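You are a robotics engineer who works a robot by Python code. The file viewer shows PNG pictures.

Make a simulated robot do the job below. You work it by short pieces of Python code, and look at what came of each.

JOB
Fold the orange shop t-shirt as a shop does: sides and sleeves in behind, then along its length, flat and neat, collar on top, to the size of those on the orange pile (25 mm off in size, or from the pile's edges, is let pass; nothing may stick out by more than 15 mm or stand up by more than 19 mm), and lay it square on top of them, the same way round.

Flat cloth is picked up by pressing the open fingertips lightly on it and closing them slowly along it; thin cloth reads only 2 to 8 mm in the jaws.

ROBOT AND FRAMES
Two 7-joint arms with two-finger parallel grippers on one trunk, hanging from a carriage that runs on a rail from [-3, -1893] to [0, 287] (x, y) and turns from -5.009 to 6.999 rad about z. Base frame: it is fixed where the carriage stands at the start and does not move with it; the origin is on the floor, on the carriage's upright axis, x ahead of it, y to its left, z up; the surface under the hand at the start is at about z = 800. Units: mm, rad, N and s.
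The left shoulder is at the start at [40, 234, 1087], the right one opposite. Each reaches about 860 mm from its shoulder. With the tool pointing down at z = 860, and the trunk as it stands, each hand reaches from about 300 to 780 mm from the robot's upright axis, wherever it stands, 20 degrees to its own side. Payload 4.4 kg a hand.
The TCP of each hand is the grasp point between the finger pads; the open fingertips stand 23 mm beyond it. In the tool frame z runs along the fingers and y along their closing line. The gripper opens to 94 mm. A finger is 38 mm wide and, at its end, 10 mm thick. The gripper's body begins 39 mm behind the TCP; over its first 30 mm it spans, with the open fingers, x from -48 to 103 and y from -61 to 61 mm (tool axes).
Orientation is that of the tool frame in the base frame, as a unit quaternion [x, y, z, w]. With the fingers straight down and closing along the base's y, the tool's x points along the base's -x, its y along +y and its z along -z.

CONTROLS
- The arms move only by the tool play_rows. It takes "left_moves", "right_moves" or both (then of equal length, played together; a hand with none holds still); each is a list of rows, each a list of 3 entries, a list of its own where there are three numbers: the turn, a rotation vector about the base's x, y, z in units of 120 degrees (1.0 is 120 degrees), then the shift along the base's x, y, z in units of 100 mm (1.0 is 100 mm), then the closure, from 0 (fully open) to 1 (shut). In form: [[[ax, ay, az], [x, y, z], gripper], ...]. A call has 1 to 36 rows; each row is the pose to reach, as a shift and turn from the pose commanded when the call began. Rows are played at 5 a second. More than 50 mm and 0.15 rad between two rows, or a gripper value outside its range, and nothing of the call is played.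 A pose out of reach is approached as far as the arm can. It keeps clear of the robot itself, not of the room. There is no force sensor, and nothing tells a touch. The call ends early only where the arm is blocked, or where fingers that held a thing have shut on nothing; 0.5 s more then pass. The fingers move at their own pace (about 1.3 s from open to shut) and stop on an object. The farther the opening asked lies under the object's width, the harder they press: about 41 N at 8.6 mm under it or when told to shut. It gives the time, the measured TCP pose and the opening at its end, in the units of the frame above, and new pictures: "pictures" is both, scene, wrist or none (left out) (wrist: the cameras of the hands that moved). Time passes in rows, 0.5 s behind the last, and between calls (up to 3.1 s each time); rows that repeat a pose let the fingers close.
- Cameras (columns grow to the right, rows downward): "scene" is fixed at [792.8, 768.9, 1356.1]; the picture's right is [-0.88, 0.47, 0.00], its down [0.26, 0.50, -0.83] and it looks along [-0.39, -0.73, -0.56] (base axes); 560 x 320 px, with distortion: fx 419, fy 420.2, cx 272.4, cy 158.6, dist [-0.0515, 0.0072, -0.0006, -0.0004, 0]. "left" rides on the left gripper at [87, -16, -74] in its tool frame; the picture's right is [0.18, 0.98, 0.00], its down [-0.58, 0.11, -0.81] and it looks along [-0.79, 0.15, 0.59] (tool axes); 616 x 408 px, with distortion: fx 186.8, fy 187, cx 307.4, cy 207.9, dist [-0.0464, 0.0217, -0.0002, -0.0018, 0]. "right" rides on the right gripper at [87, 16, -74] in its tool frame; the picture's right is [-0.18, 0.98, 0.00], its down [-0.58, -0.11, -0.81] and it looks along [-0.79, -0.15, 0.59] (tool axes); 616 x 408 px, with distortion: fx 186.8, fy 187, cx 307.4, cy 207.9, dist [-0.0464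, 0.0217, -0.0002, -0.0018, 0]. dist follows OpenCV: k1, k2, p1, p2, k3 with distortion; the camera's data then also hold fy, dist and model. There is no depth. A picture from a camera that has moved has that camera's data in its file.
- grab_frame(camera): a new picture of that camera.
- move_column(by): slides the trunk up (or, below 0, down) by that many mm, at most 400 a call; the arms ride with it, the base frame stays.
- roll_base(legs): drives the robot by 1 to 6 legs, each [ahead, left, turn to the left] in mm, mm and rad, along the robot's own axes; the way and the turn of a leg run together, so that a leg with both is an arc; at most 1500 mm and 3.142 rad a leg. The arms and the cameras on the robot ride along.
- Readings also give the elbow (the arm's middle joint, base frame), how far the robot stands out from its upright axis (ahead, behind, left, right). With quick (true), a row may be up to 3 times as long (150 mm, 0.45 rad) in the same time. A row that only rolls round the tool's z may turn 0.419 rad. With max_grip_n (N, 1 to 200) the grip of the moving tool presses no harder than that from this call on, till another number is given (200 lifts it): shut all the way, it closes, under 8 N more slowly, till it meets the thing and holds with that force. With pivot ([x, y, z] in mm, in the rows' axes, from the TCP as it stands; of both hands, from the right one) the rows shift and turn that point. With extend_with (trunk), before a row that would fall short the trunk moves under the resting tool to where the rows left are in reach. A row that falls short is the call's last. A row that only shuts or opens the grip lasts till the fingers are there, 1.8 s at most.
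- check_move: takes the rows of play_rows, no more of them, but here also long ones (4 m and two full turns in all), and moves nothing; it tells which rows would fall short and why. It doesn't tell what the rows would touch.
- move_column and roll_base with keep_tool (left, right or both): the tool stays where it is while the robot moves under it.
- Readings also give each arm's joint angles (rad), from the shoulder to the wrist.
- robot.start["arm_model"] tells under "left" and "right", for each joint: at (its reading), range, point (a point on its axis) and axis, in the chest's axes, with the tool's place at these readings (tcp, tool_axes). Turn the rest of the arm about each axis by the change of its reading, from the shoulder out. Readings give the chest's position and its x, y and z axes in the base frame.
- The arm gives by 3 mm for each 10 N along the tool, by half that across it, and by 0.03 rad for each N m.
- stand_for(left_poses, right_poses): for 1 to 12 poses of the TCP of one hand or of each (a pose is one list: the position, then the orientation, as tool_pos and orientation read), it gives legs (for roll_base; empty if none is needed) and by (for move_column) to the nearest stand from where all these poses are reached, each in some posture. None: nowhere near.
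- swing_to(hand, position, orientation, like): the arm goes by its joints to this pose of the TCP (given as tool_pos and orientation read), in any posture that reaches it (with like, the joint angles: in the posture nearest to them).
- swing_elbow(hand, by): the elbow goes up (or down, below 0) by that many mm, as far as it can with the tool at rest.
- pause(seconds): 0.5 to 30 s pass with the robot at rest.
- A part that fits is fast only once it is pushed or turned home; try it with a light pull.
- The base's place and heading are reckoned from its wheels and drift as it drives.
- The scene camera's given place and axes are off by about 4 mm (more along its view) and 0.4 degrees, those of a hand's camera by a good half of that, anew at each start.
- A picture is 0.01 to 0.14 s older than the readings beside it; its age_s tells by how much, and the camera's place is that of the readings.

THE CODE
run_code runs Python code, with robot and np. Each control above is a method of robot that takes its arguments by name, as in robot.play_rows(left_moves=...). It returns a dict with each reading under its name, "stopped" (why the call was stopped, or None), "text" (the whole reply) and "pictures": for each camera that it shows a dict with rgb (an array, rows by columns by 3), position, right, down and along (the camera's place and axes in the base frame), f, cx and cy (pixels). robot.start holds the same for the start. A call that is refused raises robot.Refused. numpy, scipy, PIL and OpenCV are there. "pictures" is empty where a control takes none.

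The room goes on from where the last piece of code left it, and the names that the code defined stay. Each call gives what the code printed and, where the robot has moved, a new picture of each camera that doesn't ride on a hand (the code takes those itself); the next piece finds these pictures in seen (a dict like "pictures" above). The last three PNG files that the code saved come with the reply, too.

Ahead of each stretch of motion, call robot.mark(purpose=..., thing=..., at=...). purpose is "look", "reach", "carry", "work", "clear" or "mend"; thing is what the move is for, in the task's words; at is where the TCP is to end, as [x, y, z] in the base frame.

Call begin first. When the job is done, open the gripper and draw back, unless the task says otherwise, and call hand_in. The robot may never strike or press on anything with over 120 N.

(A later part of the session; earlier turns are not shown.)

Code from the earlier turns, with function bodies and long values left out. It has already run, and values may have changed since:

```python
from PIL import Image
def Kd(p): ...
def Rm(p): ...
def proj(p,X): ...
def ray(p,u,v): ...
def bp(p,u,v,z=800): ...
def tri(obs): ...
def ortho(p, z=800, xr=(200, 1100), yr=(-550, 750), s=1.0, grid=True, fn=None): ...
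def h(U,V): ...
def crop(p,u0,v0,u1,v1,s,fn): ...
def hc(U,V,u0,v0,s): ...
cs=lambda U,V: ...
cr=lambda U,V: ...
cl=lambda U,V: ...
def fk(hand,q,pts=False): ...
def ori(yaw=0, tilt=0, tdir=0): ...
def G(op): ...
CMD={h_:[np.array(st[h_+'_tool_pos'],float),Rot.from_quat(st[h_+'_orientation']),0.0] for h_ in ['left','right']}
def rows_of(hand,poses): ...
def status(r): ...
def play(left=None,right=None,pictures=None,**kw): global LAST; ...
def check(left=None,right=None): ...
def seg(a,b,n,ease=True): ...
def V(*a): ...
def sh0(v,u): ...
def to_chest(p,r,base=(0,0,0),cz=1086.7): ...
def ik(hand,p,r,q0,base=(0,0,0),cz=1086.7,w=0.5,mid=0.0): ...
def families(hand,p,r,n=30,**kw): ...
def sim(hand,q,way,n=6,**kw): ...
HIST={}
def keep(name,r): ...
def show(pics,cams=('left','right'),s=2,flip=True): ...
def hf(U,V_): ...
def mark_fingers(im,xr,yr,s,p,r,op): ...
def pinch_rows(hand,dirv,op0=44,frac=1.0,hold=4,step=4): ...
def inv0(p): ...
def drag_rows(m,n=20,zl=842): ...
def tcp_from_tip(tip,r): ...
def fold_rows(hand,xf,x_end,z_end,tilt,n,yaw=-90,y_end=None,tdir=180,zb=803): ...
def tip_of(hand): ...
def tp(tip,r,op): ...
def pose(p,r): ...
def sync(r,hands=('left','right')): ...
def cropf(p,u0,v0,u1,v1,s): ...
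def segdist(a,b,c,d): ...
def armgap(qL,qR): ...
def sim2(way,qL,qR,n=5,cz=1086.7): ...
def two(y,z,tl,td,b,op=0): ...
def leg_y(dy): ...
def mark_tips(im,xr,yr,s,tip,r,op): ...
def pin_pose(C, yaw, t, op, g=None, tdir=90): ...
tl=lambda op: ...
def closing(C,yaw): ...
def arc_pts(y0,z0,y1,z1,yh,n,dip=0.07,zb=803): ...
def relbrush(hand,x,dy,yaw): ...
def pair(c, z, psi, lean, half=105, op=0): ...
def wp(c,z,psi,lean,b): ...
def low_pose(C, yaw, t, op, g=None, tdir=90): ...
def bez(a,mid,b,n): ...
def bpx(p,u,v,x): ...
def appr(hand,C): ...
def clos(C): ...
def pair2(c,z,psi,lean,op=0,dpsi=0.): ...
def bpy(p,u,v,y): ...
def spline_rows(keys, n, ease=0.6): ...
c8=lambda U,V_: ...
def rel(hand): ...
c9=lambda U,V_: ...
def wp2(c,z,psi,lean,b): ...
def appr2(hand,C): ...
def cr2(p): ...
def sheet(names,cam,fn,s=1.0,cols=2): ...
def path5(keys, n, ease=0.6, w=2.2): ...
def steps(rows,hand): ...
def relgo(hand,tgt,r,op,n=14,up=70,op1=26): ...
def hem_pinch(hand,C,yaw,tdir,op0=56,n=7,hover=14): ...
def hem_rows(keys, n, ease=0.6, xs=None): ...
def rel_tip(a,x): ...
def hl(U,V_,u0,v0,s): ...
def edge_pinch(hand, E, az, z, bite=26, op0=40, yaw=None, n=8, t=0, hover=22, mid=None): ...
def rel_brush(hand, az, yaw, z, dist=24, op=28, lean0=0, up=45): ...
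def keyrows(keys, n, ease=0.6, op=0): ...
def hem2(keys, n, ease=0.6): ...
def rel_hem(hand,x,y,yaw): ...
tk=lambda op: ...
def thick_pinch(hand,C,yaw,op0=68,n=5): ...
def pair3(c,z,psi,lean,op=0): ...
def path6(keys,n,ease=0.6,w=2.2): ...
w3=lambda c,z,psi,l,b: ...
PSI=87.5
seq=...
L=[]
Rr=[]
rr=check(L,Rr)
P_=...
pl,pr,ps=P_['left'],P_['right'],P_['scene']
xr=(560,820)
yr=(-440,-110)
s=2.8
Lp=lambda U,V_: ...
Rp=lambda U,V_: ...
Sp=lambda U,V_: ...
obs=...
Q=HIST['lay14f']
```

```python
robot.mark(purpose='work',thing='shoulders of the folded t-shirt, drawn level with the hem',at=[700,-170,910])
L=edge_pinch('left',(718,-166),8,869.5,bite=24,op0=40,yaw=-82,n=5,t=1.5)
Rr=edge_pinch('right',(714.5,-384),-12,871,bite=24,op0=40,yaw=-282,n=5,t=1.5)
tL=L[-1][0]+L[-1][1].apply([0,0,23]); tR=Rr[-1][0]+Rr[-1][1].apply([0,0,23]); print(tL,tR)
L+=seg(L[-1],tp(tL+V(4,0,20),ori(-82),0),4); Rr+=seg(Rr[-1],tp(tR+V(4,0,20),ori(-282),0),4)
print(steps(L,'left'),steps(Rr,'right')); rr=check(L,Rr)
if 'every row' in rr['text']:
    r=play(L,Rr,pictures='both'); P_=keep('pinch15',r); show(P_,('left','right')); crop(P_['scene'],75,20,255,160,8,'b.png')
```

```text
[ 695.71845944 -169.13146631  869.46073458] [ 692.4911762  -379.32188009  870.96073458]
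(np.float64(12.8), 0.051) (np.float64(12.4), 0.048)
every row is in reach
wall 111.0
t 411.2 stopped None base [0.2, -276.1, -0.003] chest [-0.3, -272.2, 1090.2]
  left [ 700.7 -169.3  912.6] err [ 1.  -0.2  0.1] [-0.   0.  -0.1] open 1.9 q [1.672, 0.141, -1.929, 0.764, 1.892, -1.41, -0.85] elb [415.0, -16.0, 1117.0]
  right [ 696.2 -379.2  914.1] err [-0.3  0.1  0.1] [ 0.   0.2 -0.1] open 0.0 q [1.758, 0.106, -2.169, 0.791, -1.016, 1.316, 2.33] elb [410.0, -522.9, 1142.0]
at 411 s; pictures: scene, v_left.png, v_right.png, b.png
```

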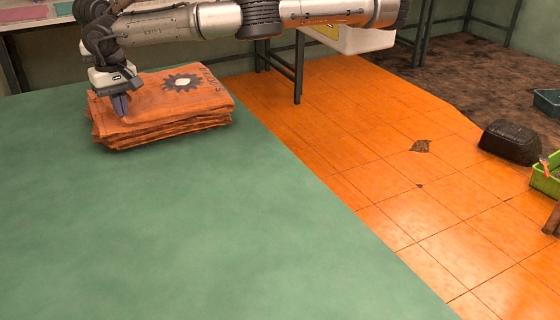

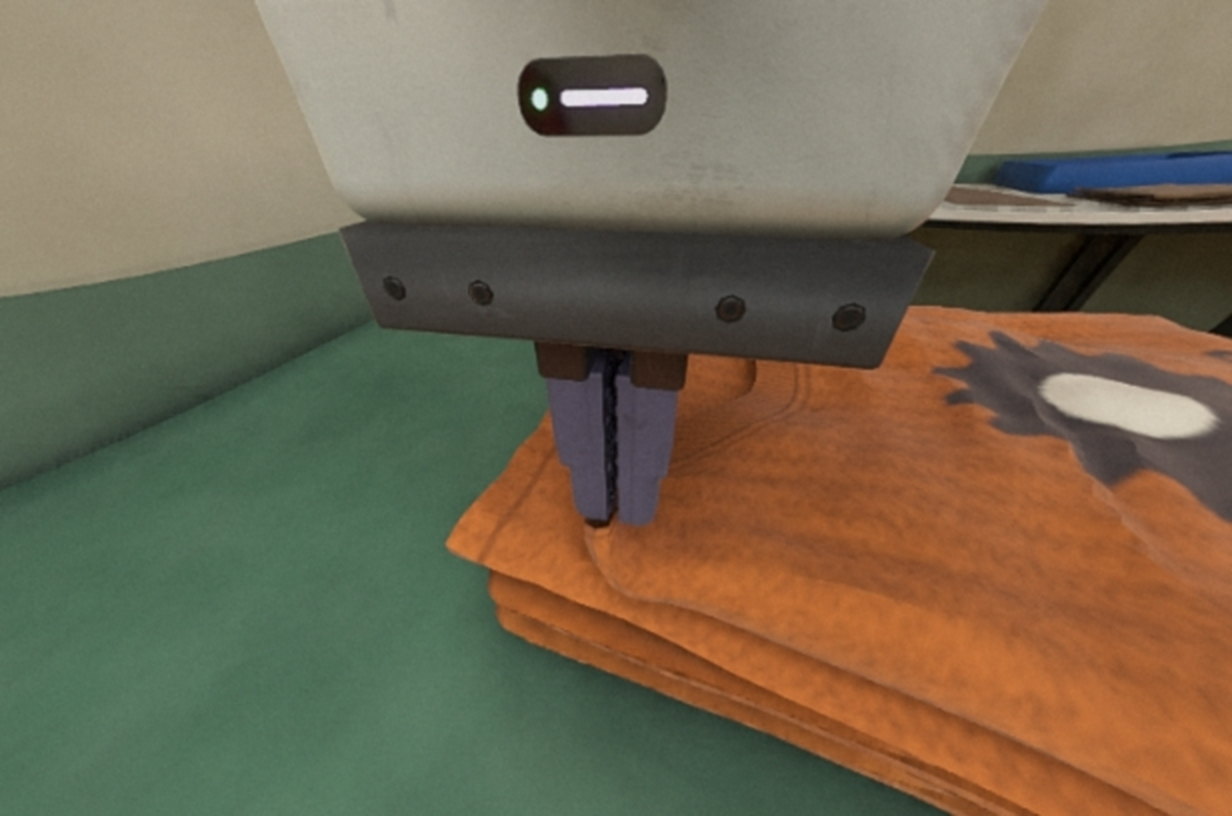

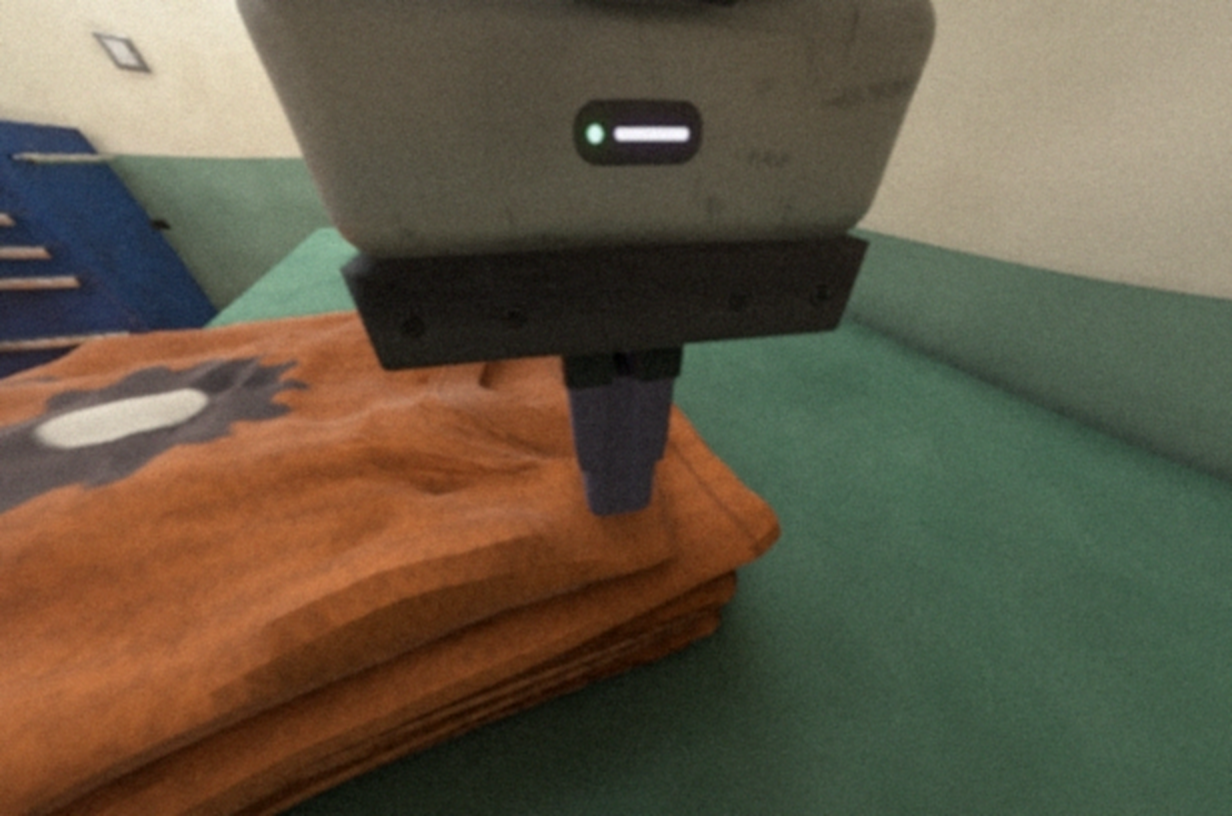

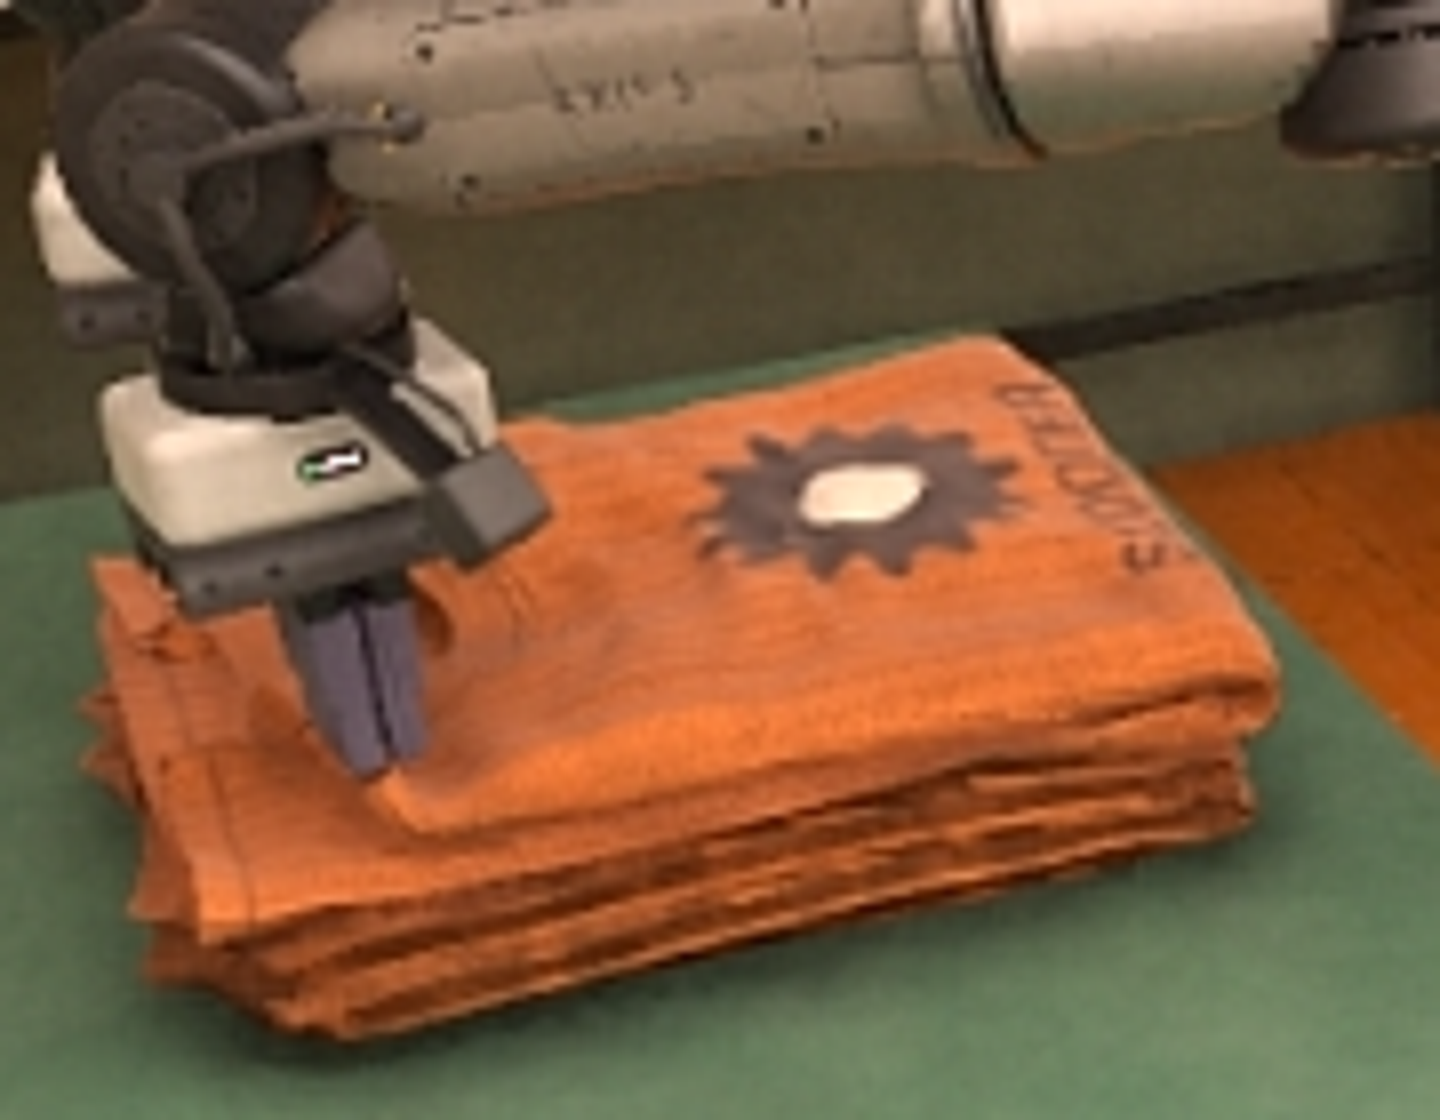

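```python
print(tip_of('left'), tip_of('right'))
print(P_.keys())
```

```text
[ 699.71845944 -169.13146631  889.46073458] [ 696.4911762  -379.32188009  890.96073458]
dict_keys(['scene', 'right', 'left'])
at 411 s; pictures: none, as the robot has not moved
```

```python
show(P_); crop(P_['scene'],75,20,255,160,8,'b.png')
```

```text
at 411 s; pictures: v_left.png, v_right.png, b.png
```

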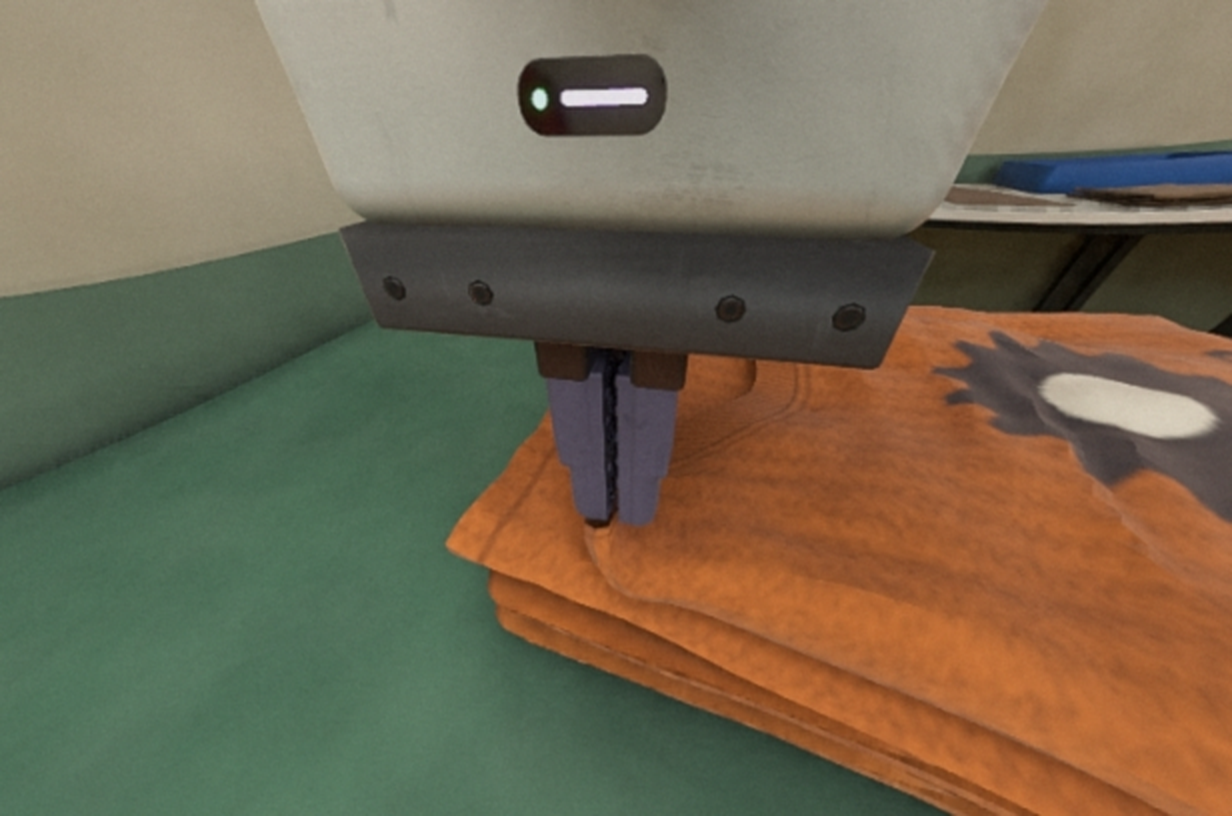

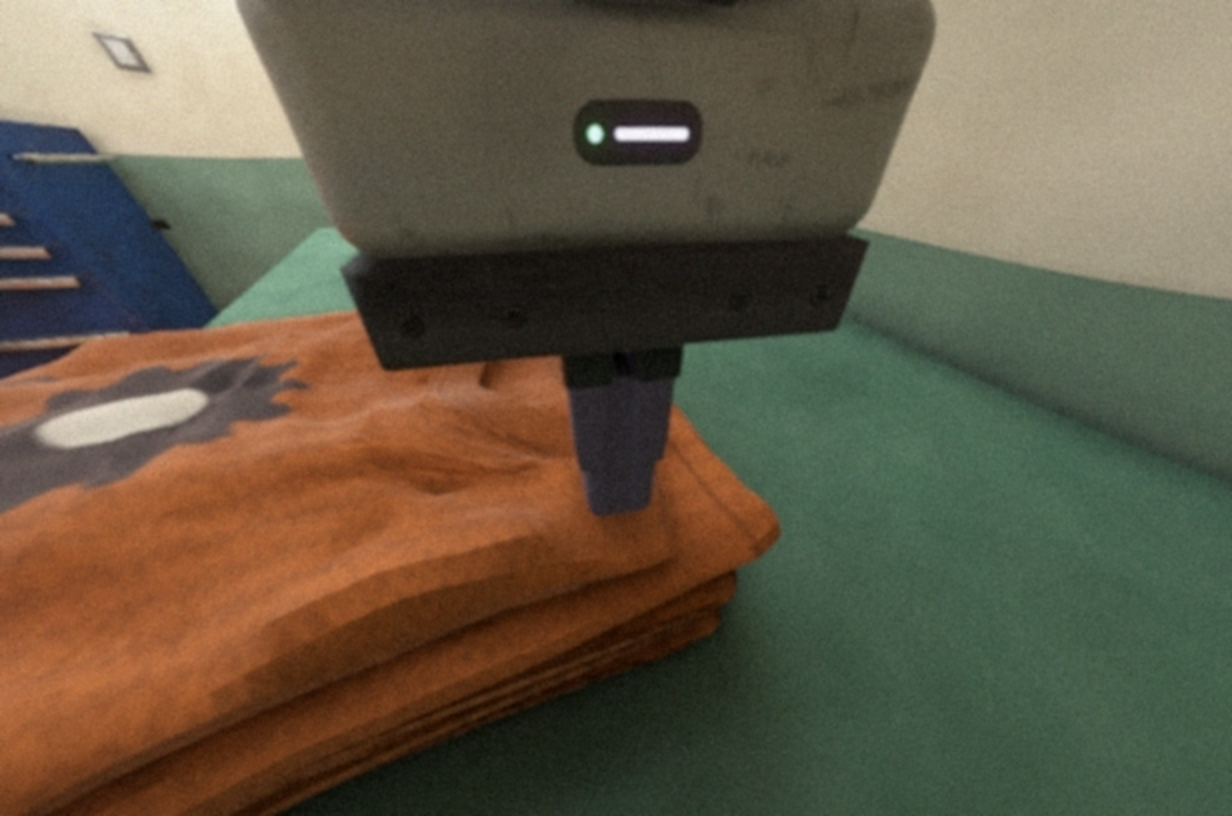

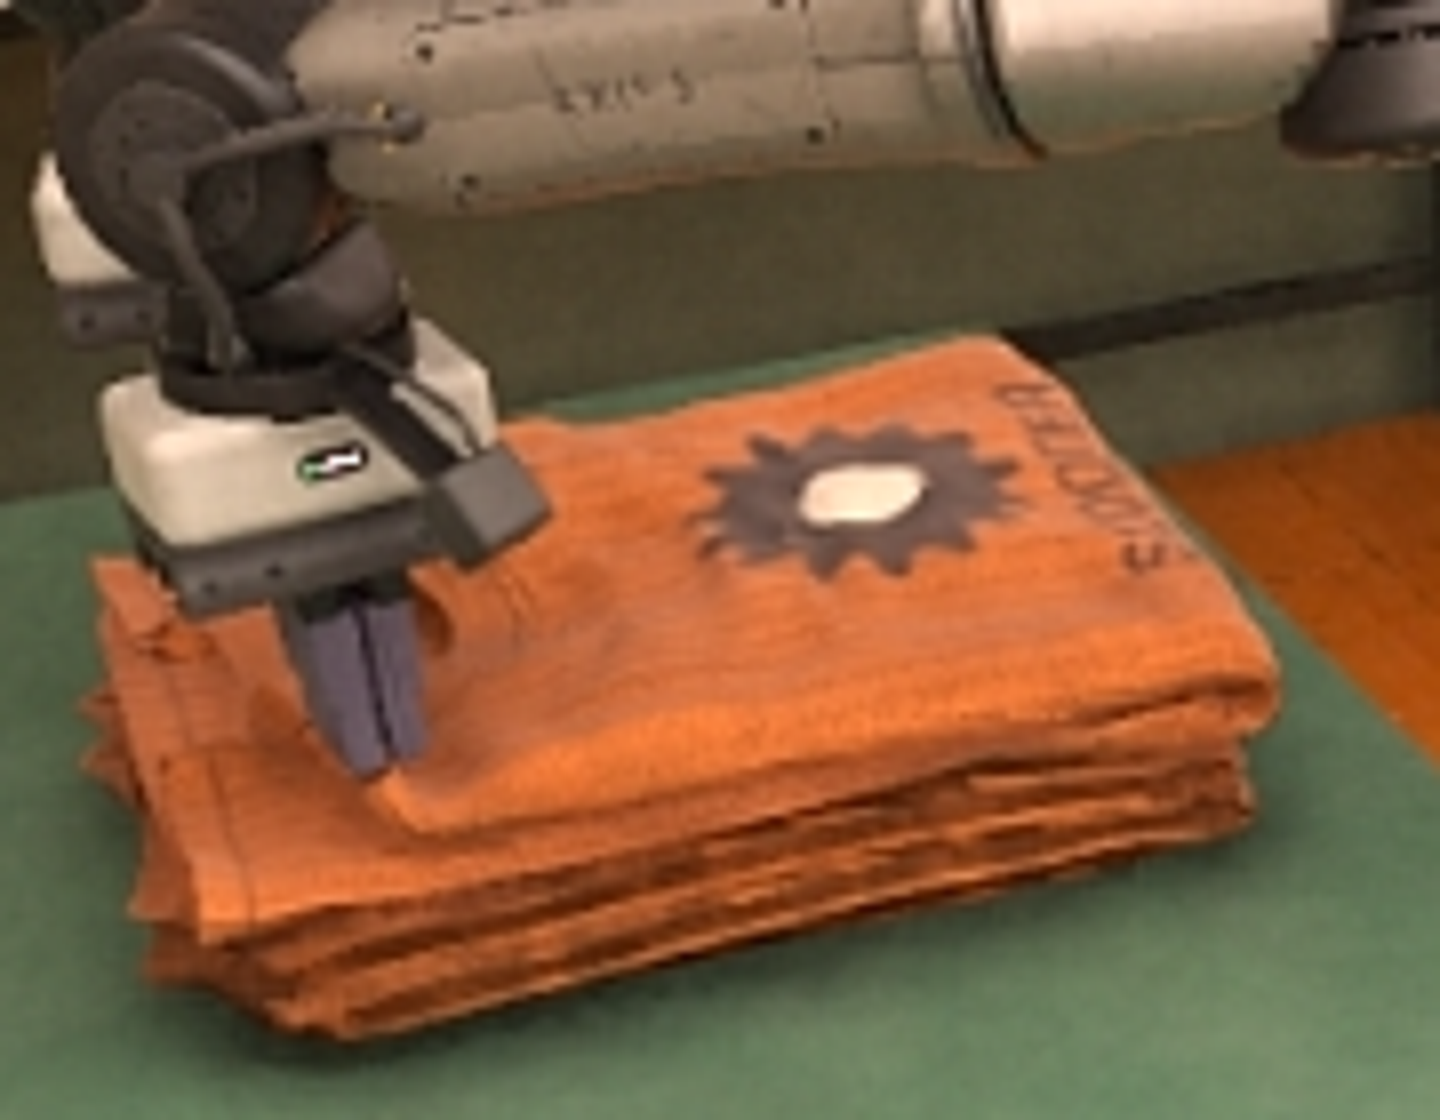

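```python
robot.mark(purpose='mend',thing='right shoulder of the orange t-shirt',at=[697,-379,890])
R=edge_pinch('right',(714.5,-384),-12,867.5,bite=24,op0=40,yaw=-282,n=3,t=1.5,hover=21)
R=R[:3]+[R[2]]+R[3:]
top=(R[-1][0]+V(3,0,20),R[-1][1],1.0)
R+=seg(R[-1],top,4)
print(len(R),steps(R,'right'))
r=play(right=R,pictures='both')
P_=keep('pinch16',r); print(P_.keys())
show(P_,[c for c in ('left','right') if c in P_]); crop(P_['scene'],75,20,255,160,8,'b.png')
```

```text
22 (np.float64(6.3), 0.011)
wall 142.0
t 415.9 stopped None base [0.2, -276.1, -0.003] chest [-0.3, -272.2, 1090.2]
  left [ 700.7 -169.3  912.3] err [ 1.  -0.2 -0.2] [-0.   0.2 -0.1] open 1.9 q [1.672, 0.141, -1.929, 0.764, 1.892, -1.41, -0.85] elb [415.0, -16.0, 1117.0]
  right [ 695.6 -379.8  910.5] err [-0.5 -0.4  0. ] [ 0.   0.1 -0. ] open 2.2 q [1.74, 0.101, -2.155, 0.759, -1.011, 1.344, 2.311] elb [411.0, -520.0, 1136.0]
dict_keys(['scene', 'right'])
at 417 s; pictures: scene, v_right.png, b.png
```

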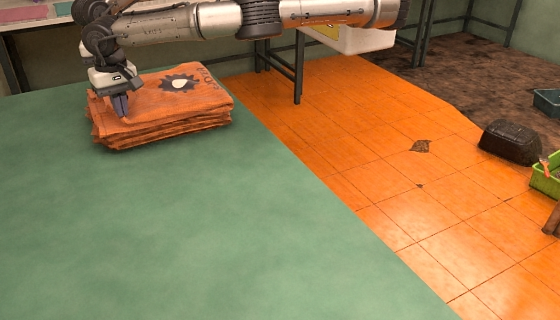

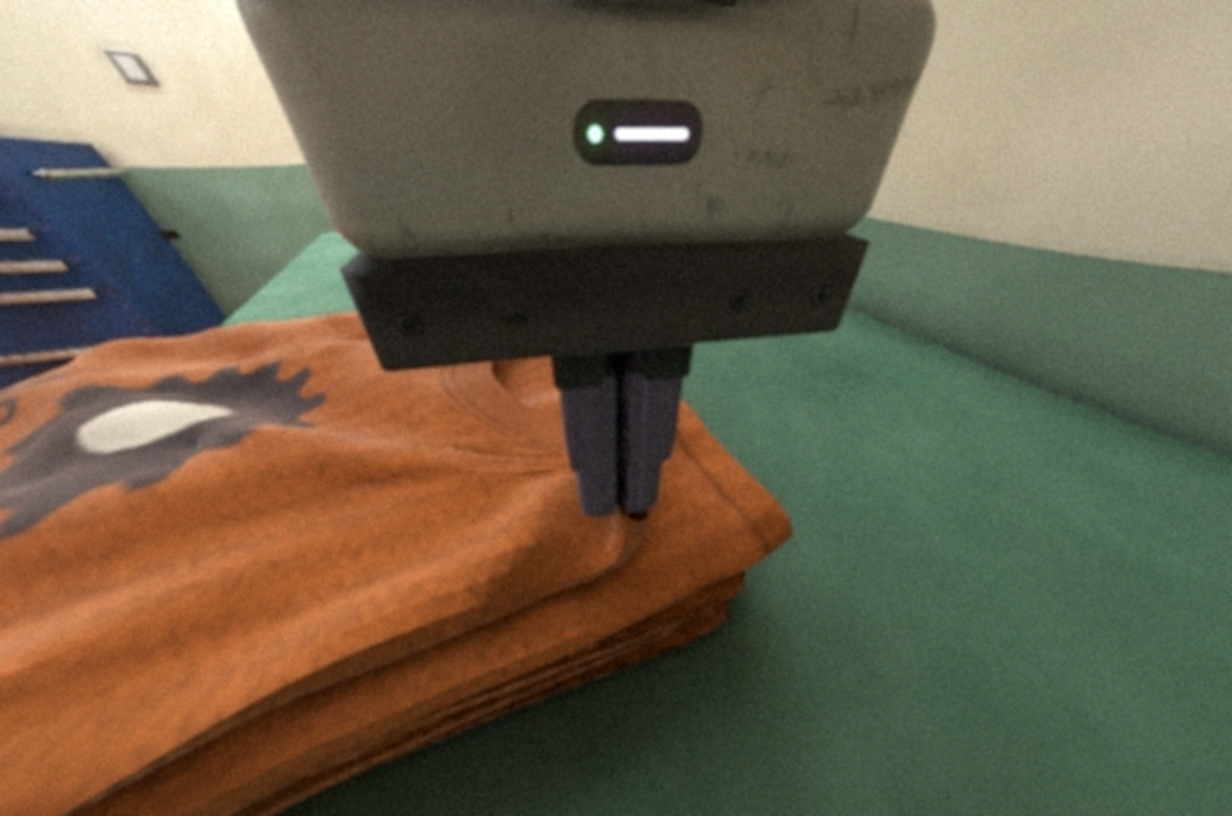

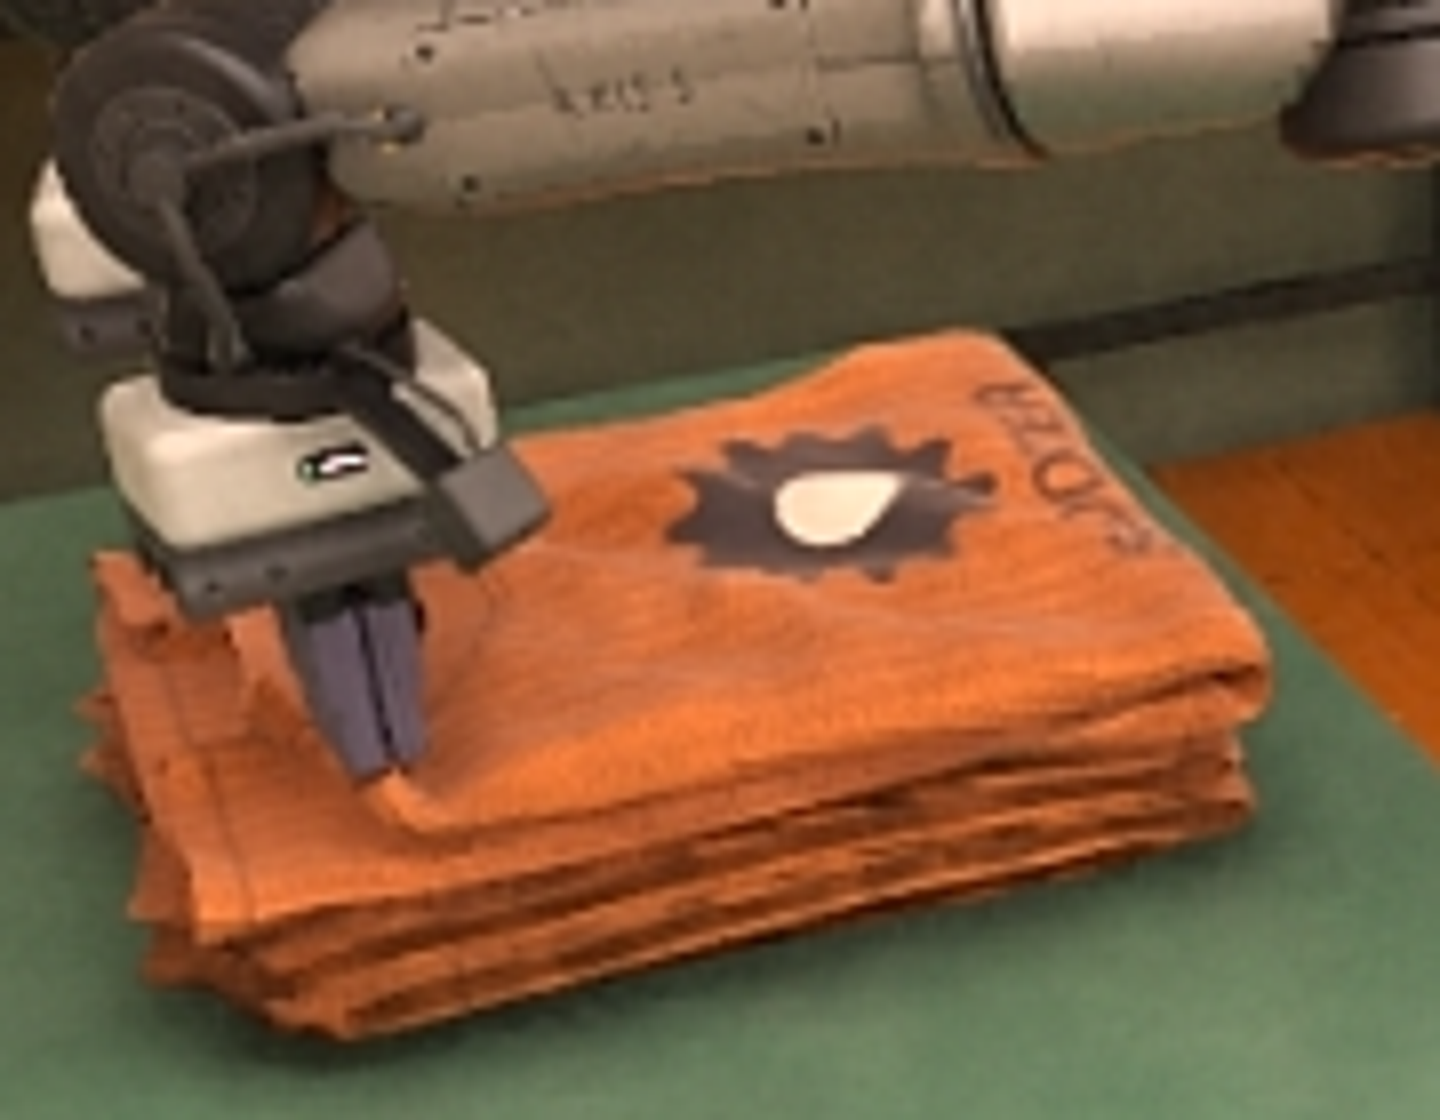

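```python
tl,tr=tip_of('left'),tip_of('right'); print(tl,tr)
robot.mark(purpose='work',thing='shoulders of the orange t-shirt, drawn level with the hem',at=[732,-170,905])
L=seg(CMD['left'],tp(V(tl[0]+22,tl[1]+0.5,890),ori(-82,4,0),0),6)
R=seg(CMD['right'],tp(V(tr[0]+19,tr[1]-1.5,890),ori(-282,4,0),0),6)
L2=seg(L[-1],tp(V(tl[0]+38,tl[1]+0.5,885),ori(-82,8,0),0),5)
R2=seg(R[-1],tp(V(tr[0]+35,tr[1]-2.5,885),ori(-282,8,0),0),5)
c=check(L+L2,R+R2)
if 'every row' in c['text']:
    r=play(L,R,pictures='both'); P_=keep('pull16',r)
    show(P_); crop(P_['scene'],75,20,255,160,8,'b.png')
```

```text
[ 699.71845944 -169.13146631  889.46073458] [ 695.4911762  -379.32188009  887.46073458]
every row is in reach
wall 56.7
t 419.2 stopped None base [0.2, -276.1, -0.003] chest [-0.4, -272.1, 1090.2]
  left [ 721.3 -168.5  912.7] err [ 1.2  0.1 -0.2] [-0.  -0.1 -0.2] open 1.9 q [1.655, 0.106, -1.92, 0.672, 1.855, -1.367, -0.895] elb [416.0, -30.0, 1111.0]
  right [ 712.6 -380.   912.9] err [-0.3  0.8 -0. ] [-0.   0.2  0.1] open 2.2 q [1.742, 0.093, -2.166, 0.742, -1.052, 1.271, 2.311] elb [411.0, -517.0, 1137.0]
at 420 s; pictures: scene, v_left.png, v_right.png, b.png
```

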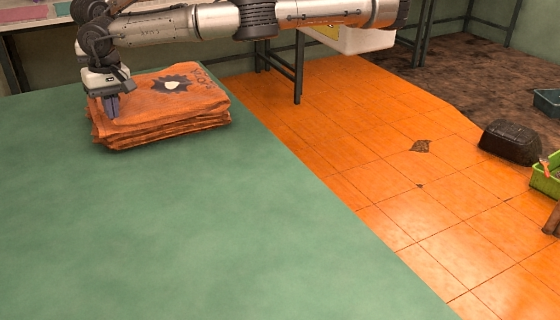

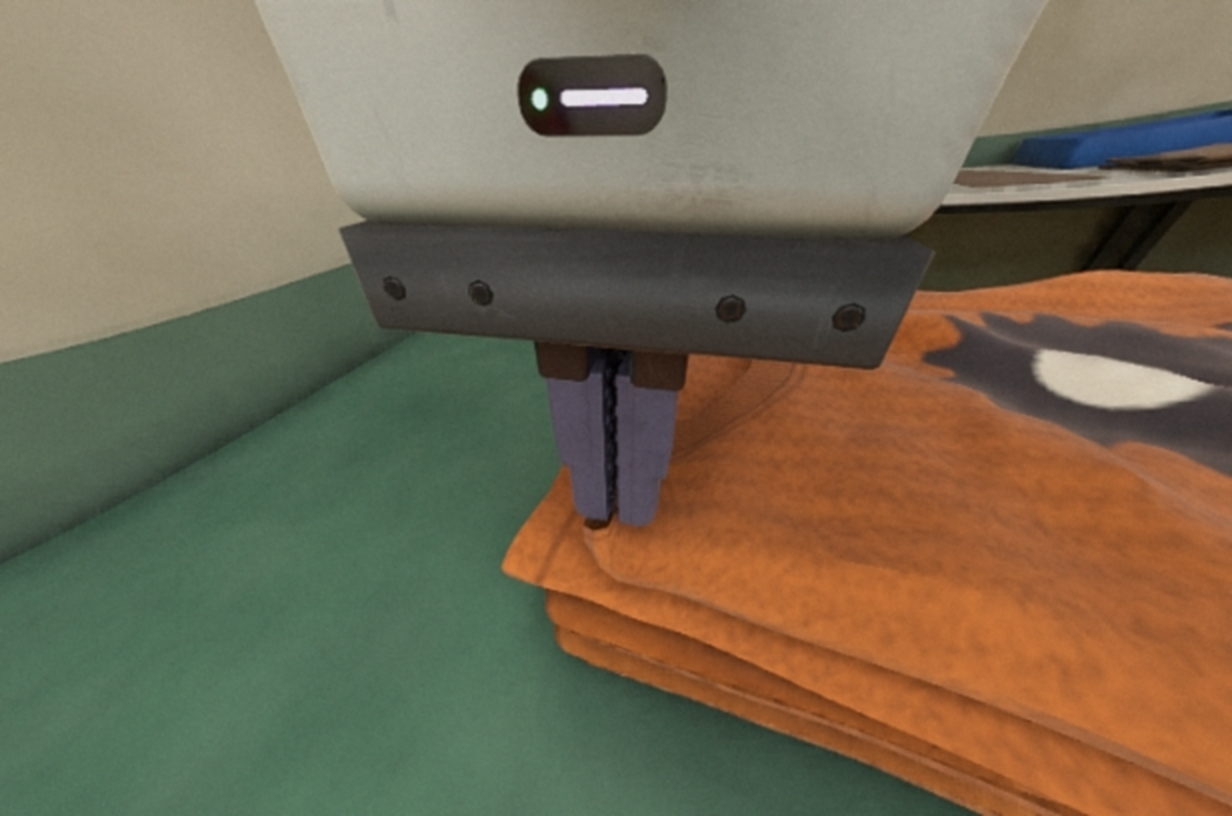

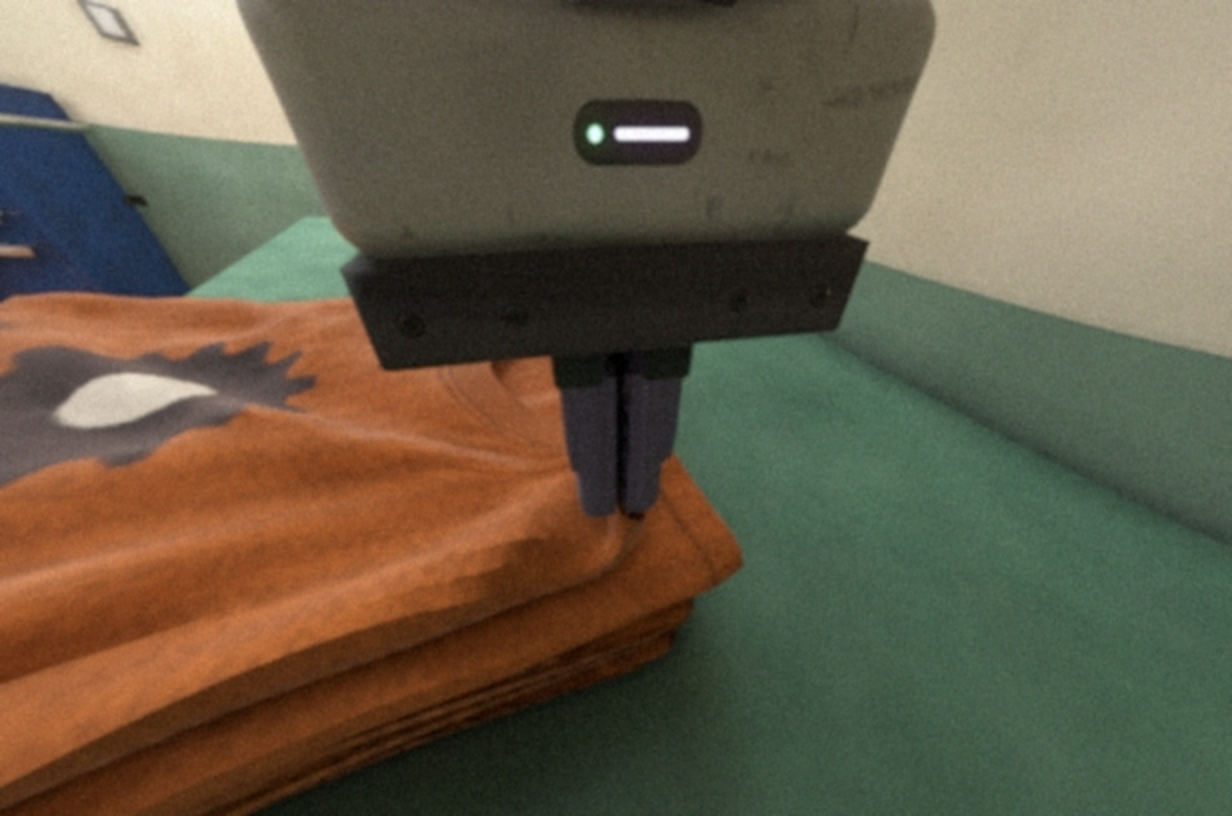

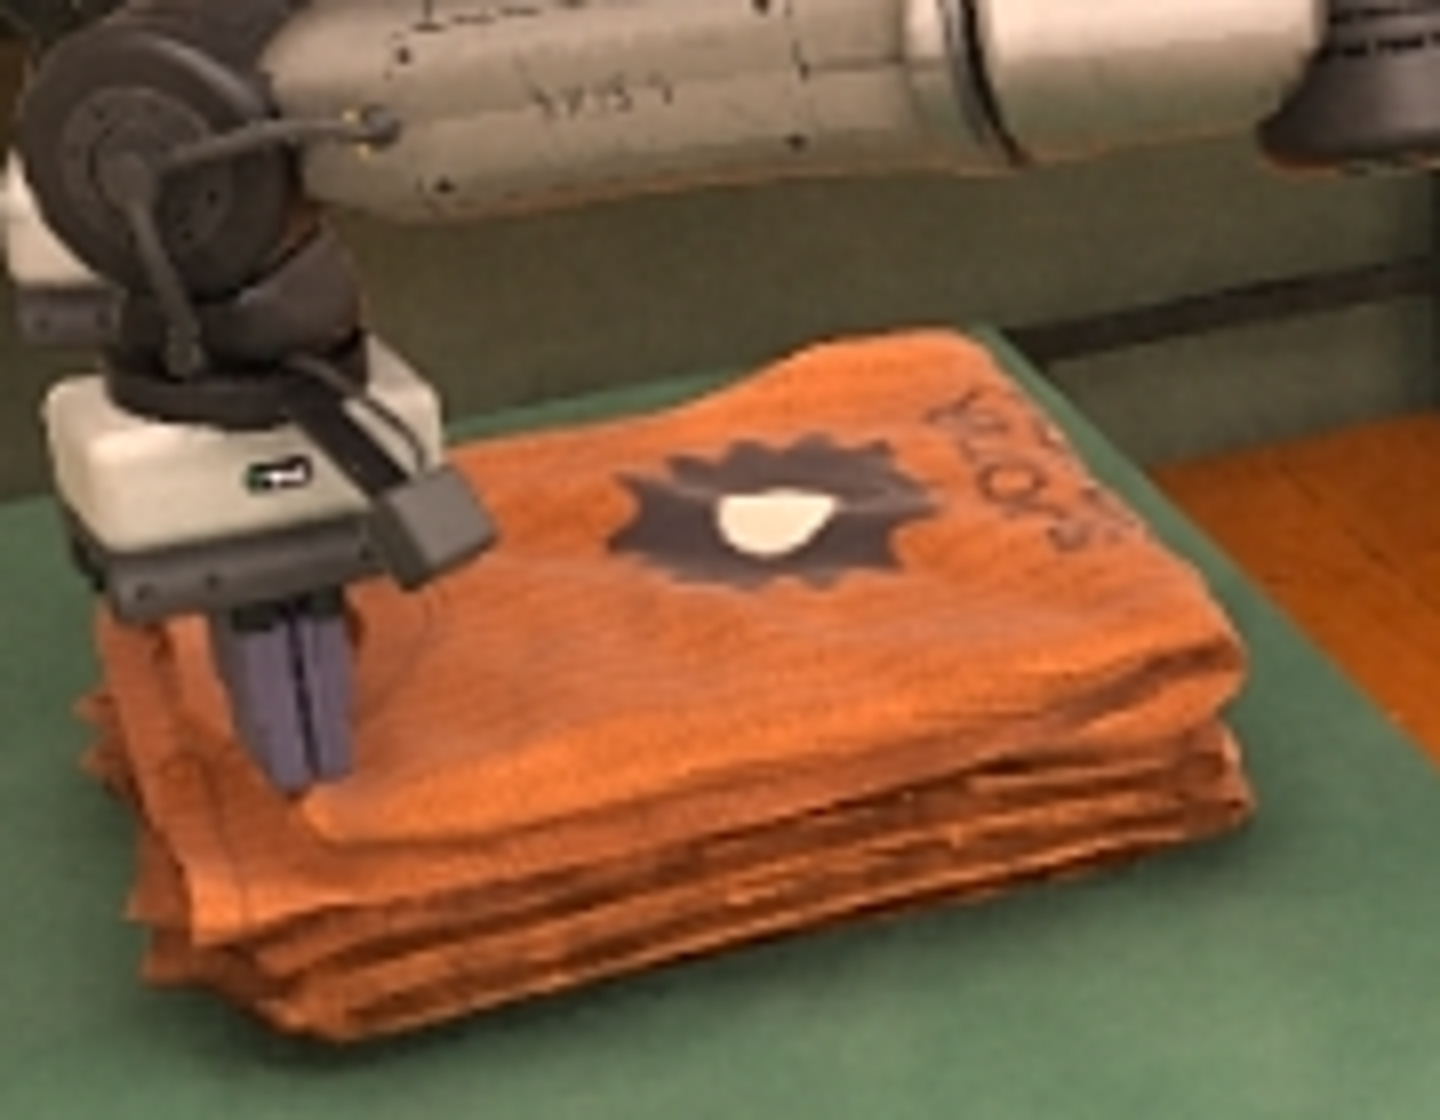

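```python
sc=lambda U,V_:((U+.5)/8-.5+75,(V_+.5)/8-.5+20)
Pl,Pr,Ps=P_['left'],P_['right'],P_['scene']
print('L sh corner',tri([(Pl,*hf(612,580)),(Ps,*sc(333,838))]))
print('L hem corner',tri([(Pl,*hf(503,571)),(Ps,*sc(197,945))]))
print('gear',tri([(Pl,*hf(1110,380)),(Pr,*hf(135,398)),(Ps,*sc(775,522))]))
for z in (868,875,882): print('R sh corner',z,bp(Pr,*hf(620,563),z),'hem',bp(Pr,*hf(744,565),z))
# silhouette of far side from the scene camera, for y=-395
def aty(p,u,v,y):
    r_=ray(p,u,v); t=(y-p['position'][1])/r_[1]; return p['position']+t*r_
for U,V_ in [(450,445),(560,430),(660,415),(740,380),(820,343),(900,330),(960,335),(990,360)]:
    print((U,V_),aty(Ps,*sc(U,V_),-395).round(0),aty(Ps,*sc(U,V_),-375).round(0))
for U,V_ in [(920,292),(1000,290),(1060,278),(1120,270),(1200,275)]:
    print('L cam',(U,V_),aty(Pl,*hf(U,V_),-395).round(0),aty(Pl,*hf(U,V_),-375).round(0))
```

```text
L sh corner (array([ 717.23397254, -137.47371588,  882.91064437]), [array([6., 5.]), array([2. , 0.4])])
L hem corner (array([ 762.2455749 , -141.63550567,  857.2158677 ]), [array([2.1, 2.9]), array([1.1, 0.6])])
gear (array([ 544.79605525, -273.73546667,  889.80292583]), [array([10.6,  2. ]), array([0.7, 3.2]), array([1.9, 0.6])])
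R sh corner 868 [ 709.32805041 -398.99365913  868.        ] hem [ 749.2490635 -414.7359623  868.       ]
R sh corner 875 [ 707.20661027 -402.73056577  875.        ] hem [ 744.73714353 -417.53021605  875.        ]
R sh corner 882 [ 705.08517013 -406.46747241  882.        ] hem [ 740.22522356 -420.32446981  882.        ]
(450, 445) [ 632. -395.  892.] [ 635. -375.  900.]
(560, 430) [ 594. -395.  889.] [ 597. -375.  897.]
(660, 415) [ 557. -395.  888.] [ 561. -375.  896.]
(740, 380) [ 527. -395.  895.] [ 531. -375.  903.]
(820, 343) [ 496. -395.  904.] [ 501. -375.  912.]
(900, 330) [ 465. -395.  903.] [ 471. -375.  911.]
(960, 335) [ 443. -395.  897.] [ 449. -375.  905.]
(990, 360) [ 432. -395.  885.] [ 438. -375.  893.]
L cam (920, 292) [ 570. -395.  884.] [ 577. -375.  890.]
L cam (1000, 290) [ 526. -395.  887.] [ 536. -375.  894.]
L cam (1060, 278) [ 500. -395.  896.] [ 512. -375.  901.]
L cam (1120, 270) [ 477. -395.  900.] [ 491. -375.  906.]
L cam (1200, 275) [ 447. -395.  897.] [ 462. -375.  902.]
at 420 s; pictures: none, as the robot has not moved
```

```python
def inner_pose(q,az,yaw,lean,op):
    # q: middle of the inner fingertip; fingers lean toward az
    r_=ori(yaw,lean,az); a=np.radians(az); l=np.radians(lean)
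    e=V(np.cos(a)*np.cos(l),np.sin(a)*np.cos(l),np.sin(l))
    return tp(np.array(q)+e*(max(op,2)/2+5),r_,op)
def finish(hand,az,yaw,dx,dy,z):
    t0=tip_of(hand); nv=V(np.cos(np.radians(az)),np.sin(np.radians(az)),0)
    b=V(t0[0]+dx,t0[1]+dy,z); q=b-6*nv
    a=seg(CMD[hand],inner_pose(q+V(0,0,10),az,yaw,7,0),4)
    a+=seg(a[-1],inner_pose(q+nv*1,az,yaw,8,0),3,False)
    a+=[inner_pose(q+nv*1,az,yaw,8,16),inner_pose(q+nv*1,az,yaw,8,28),inner_pose(q+nv*4,az,yaw,8,28)]
    a+=seg(a[-1],inner_pose(q+nv*22+V(0,0,-1),az,yaw,12,28),3,False)
    a+=seg(a[-1],inner_pose(q+nv*16+V(0,0,50),az,yaw,12,28),3,False)
    return a
L=finish('left',8,-82,12,0,873); R=finish('right',-12,-282,14,-1,873)
print(steps(L,'left'),steps(R,'right'),L[-1][0],R[-1][0])
c=check(L,R)
```

```text
(np.float64(17.1), 0.023) (np.float64(17.1), 0.023) [ 757.28964741 -165.31875188  949.44771694] [ 751.77386266 -386.77076787  949.44771694]
every row is in reach
at 424 s; pictures: scene
```

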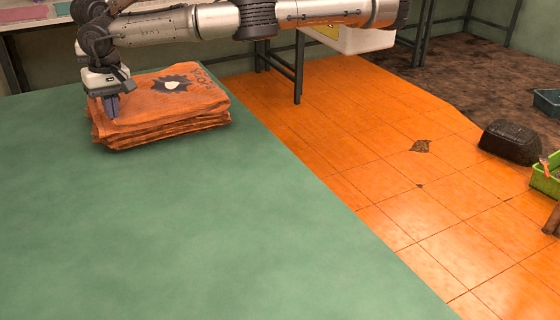

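```python
robot.mark(purpose='work',thing='shoulders of the orange t-shirt, laid level with the hem and stroked flat',at=[757,-165,949])
r=play(L,R,pictures='both'); P_=keep('rel16',r)
show(P_); crop(P_['scene'],75,20,255,160,8,'b.png')
```

```text
wall 97.4
t 427.3 stopped None base [0.2, -276.1, -0.003] chest [-0.4, -272.2, 1090.4]
  left [ 758.1 -165.4  949.5] err [ 0.8 -0.1  0.1] [ 0.   0.2 -0. ] open 27.8 q [1.672, -0.002, -1.951, 0.426, 1.852, -1.333, -1.014] elb [415.0, -70.0, 1116.0]
  right [ 751.1 -387.2  949.2] err [-0.7 -0.4 -0.2] [-0.   0.1 -0.1] open 28.3 q [1.737, 0.014, -2.168, 0.529, -1.098, 1.267, 2.227] elb [411.0, -488.0, 1135.0]
at 427 s; pictures: scene, v_left.png, v_right.png, b.png
```

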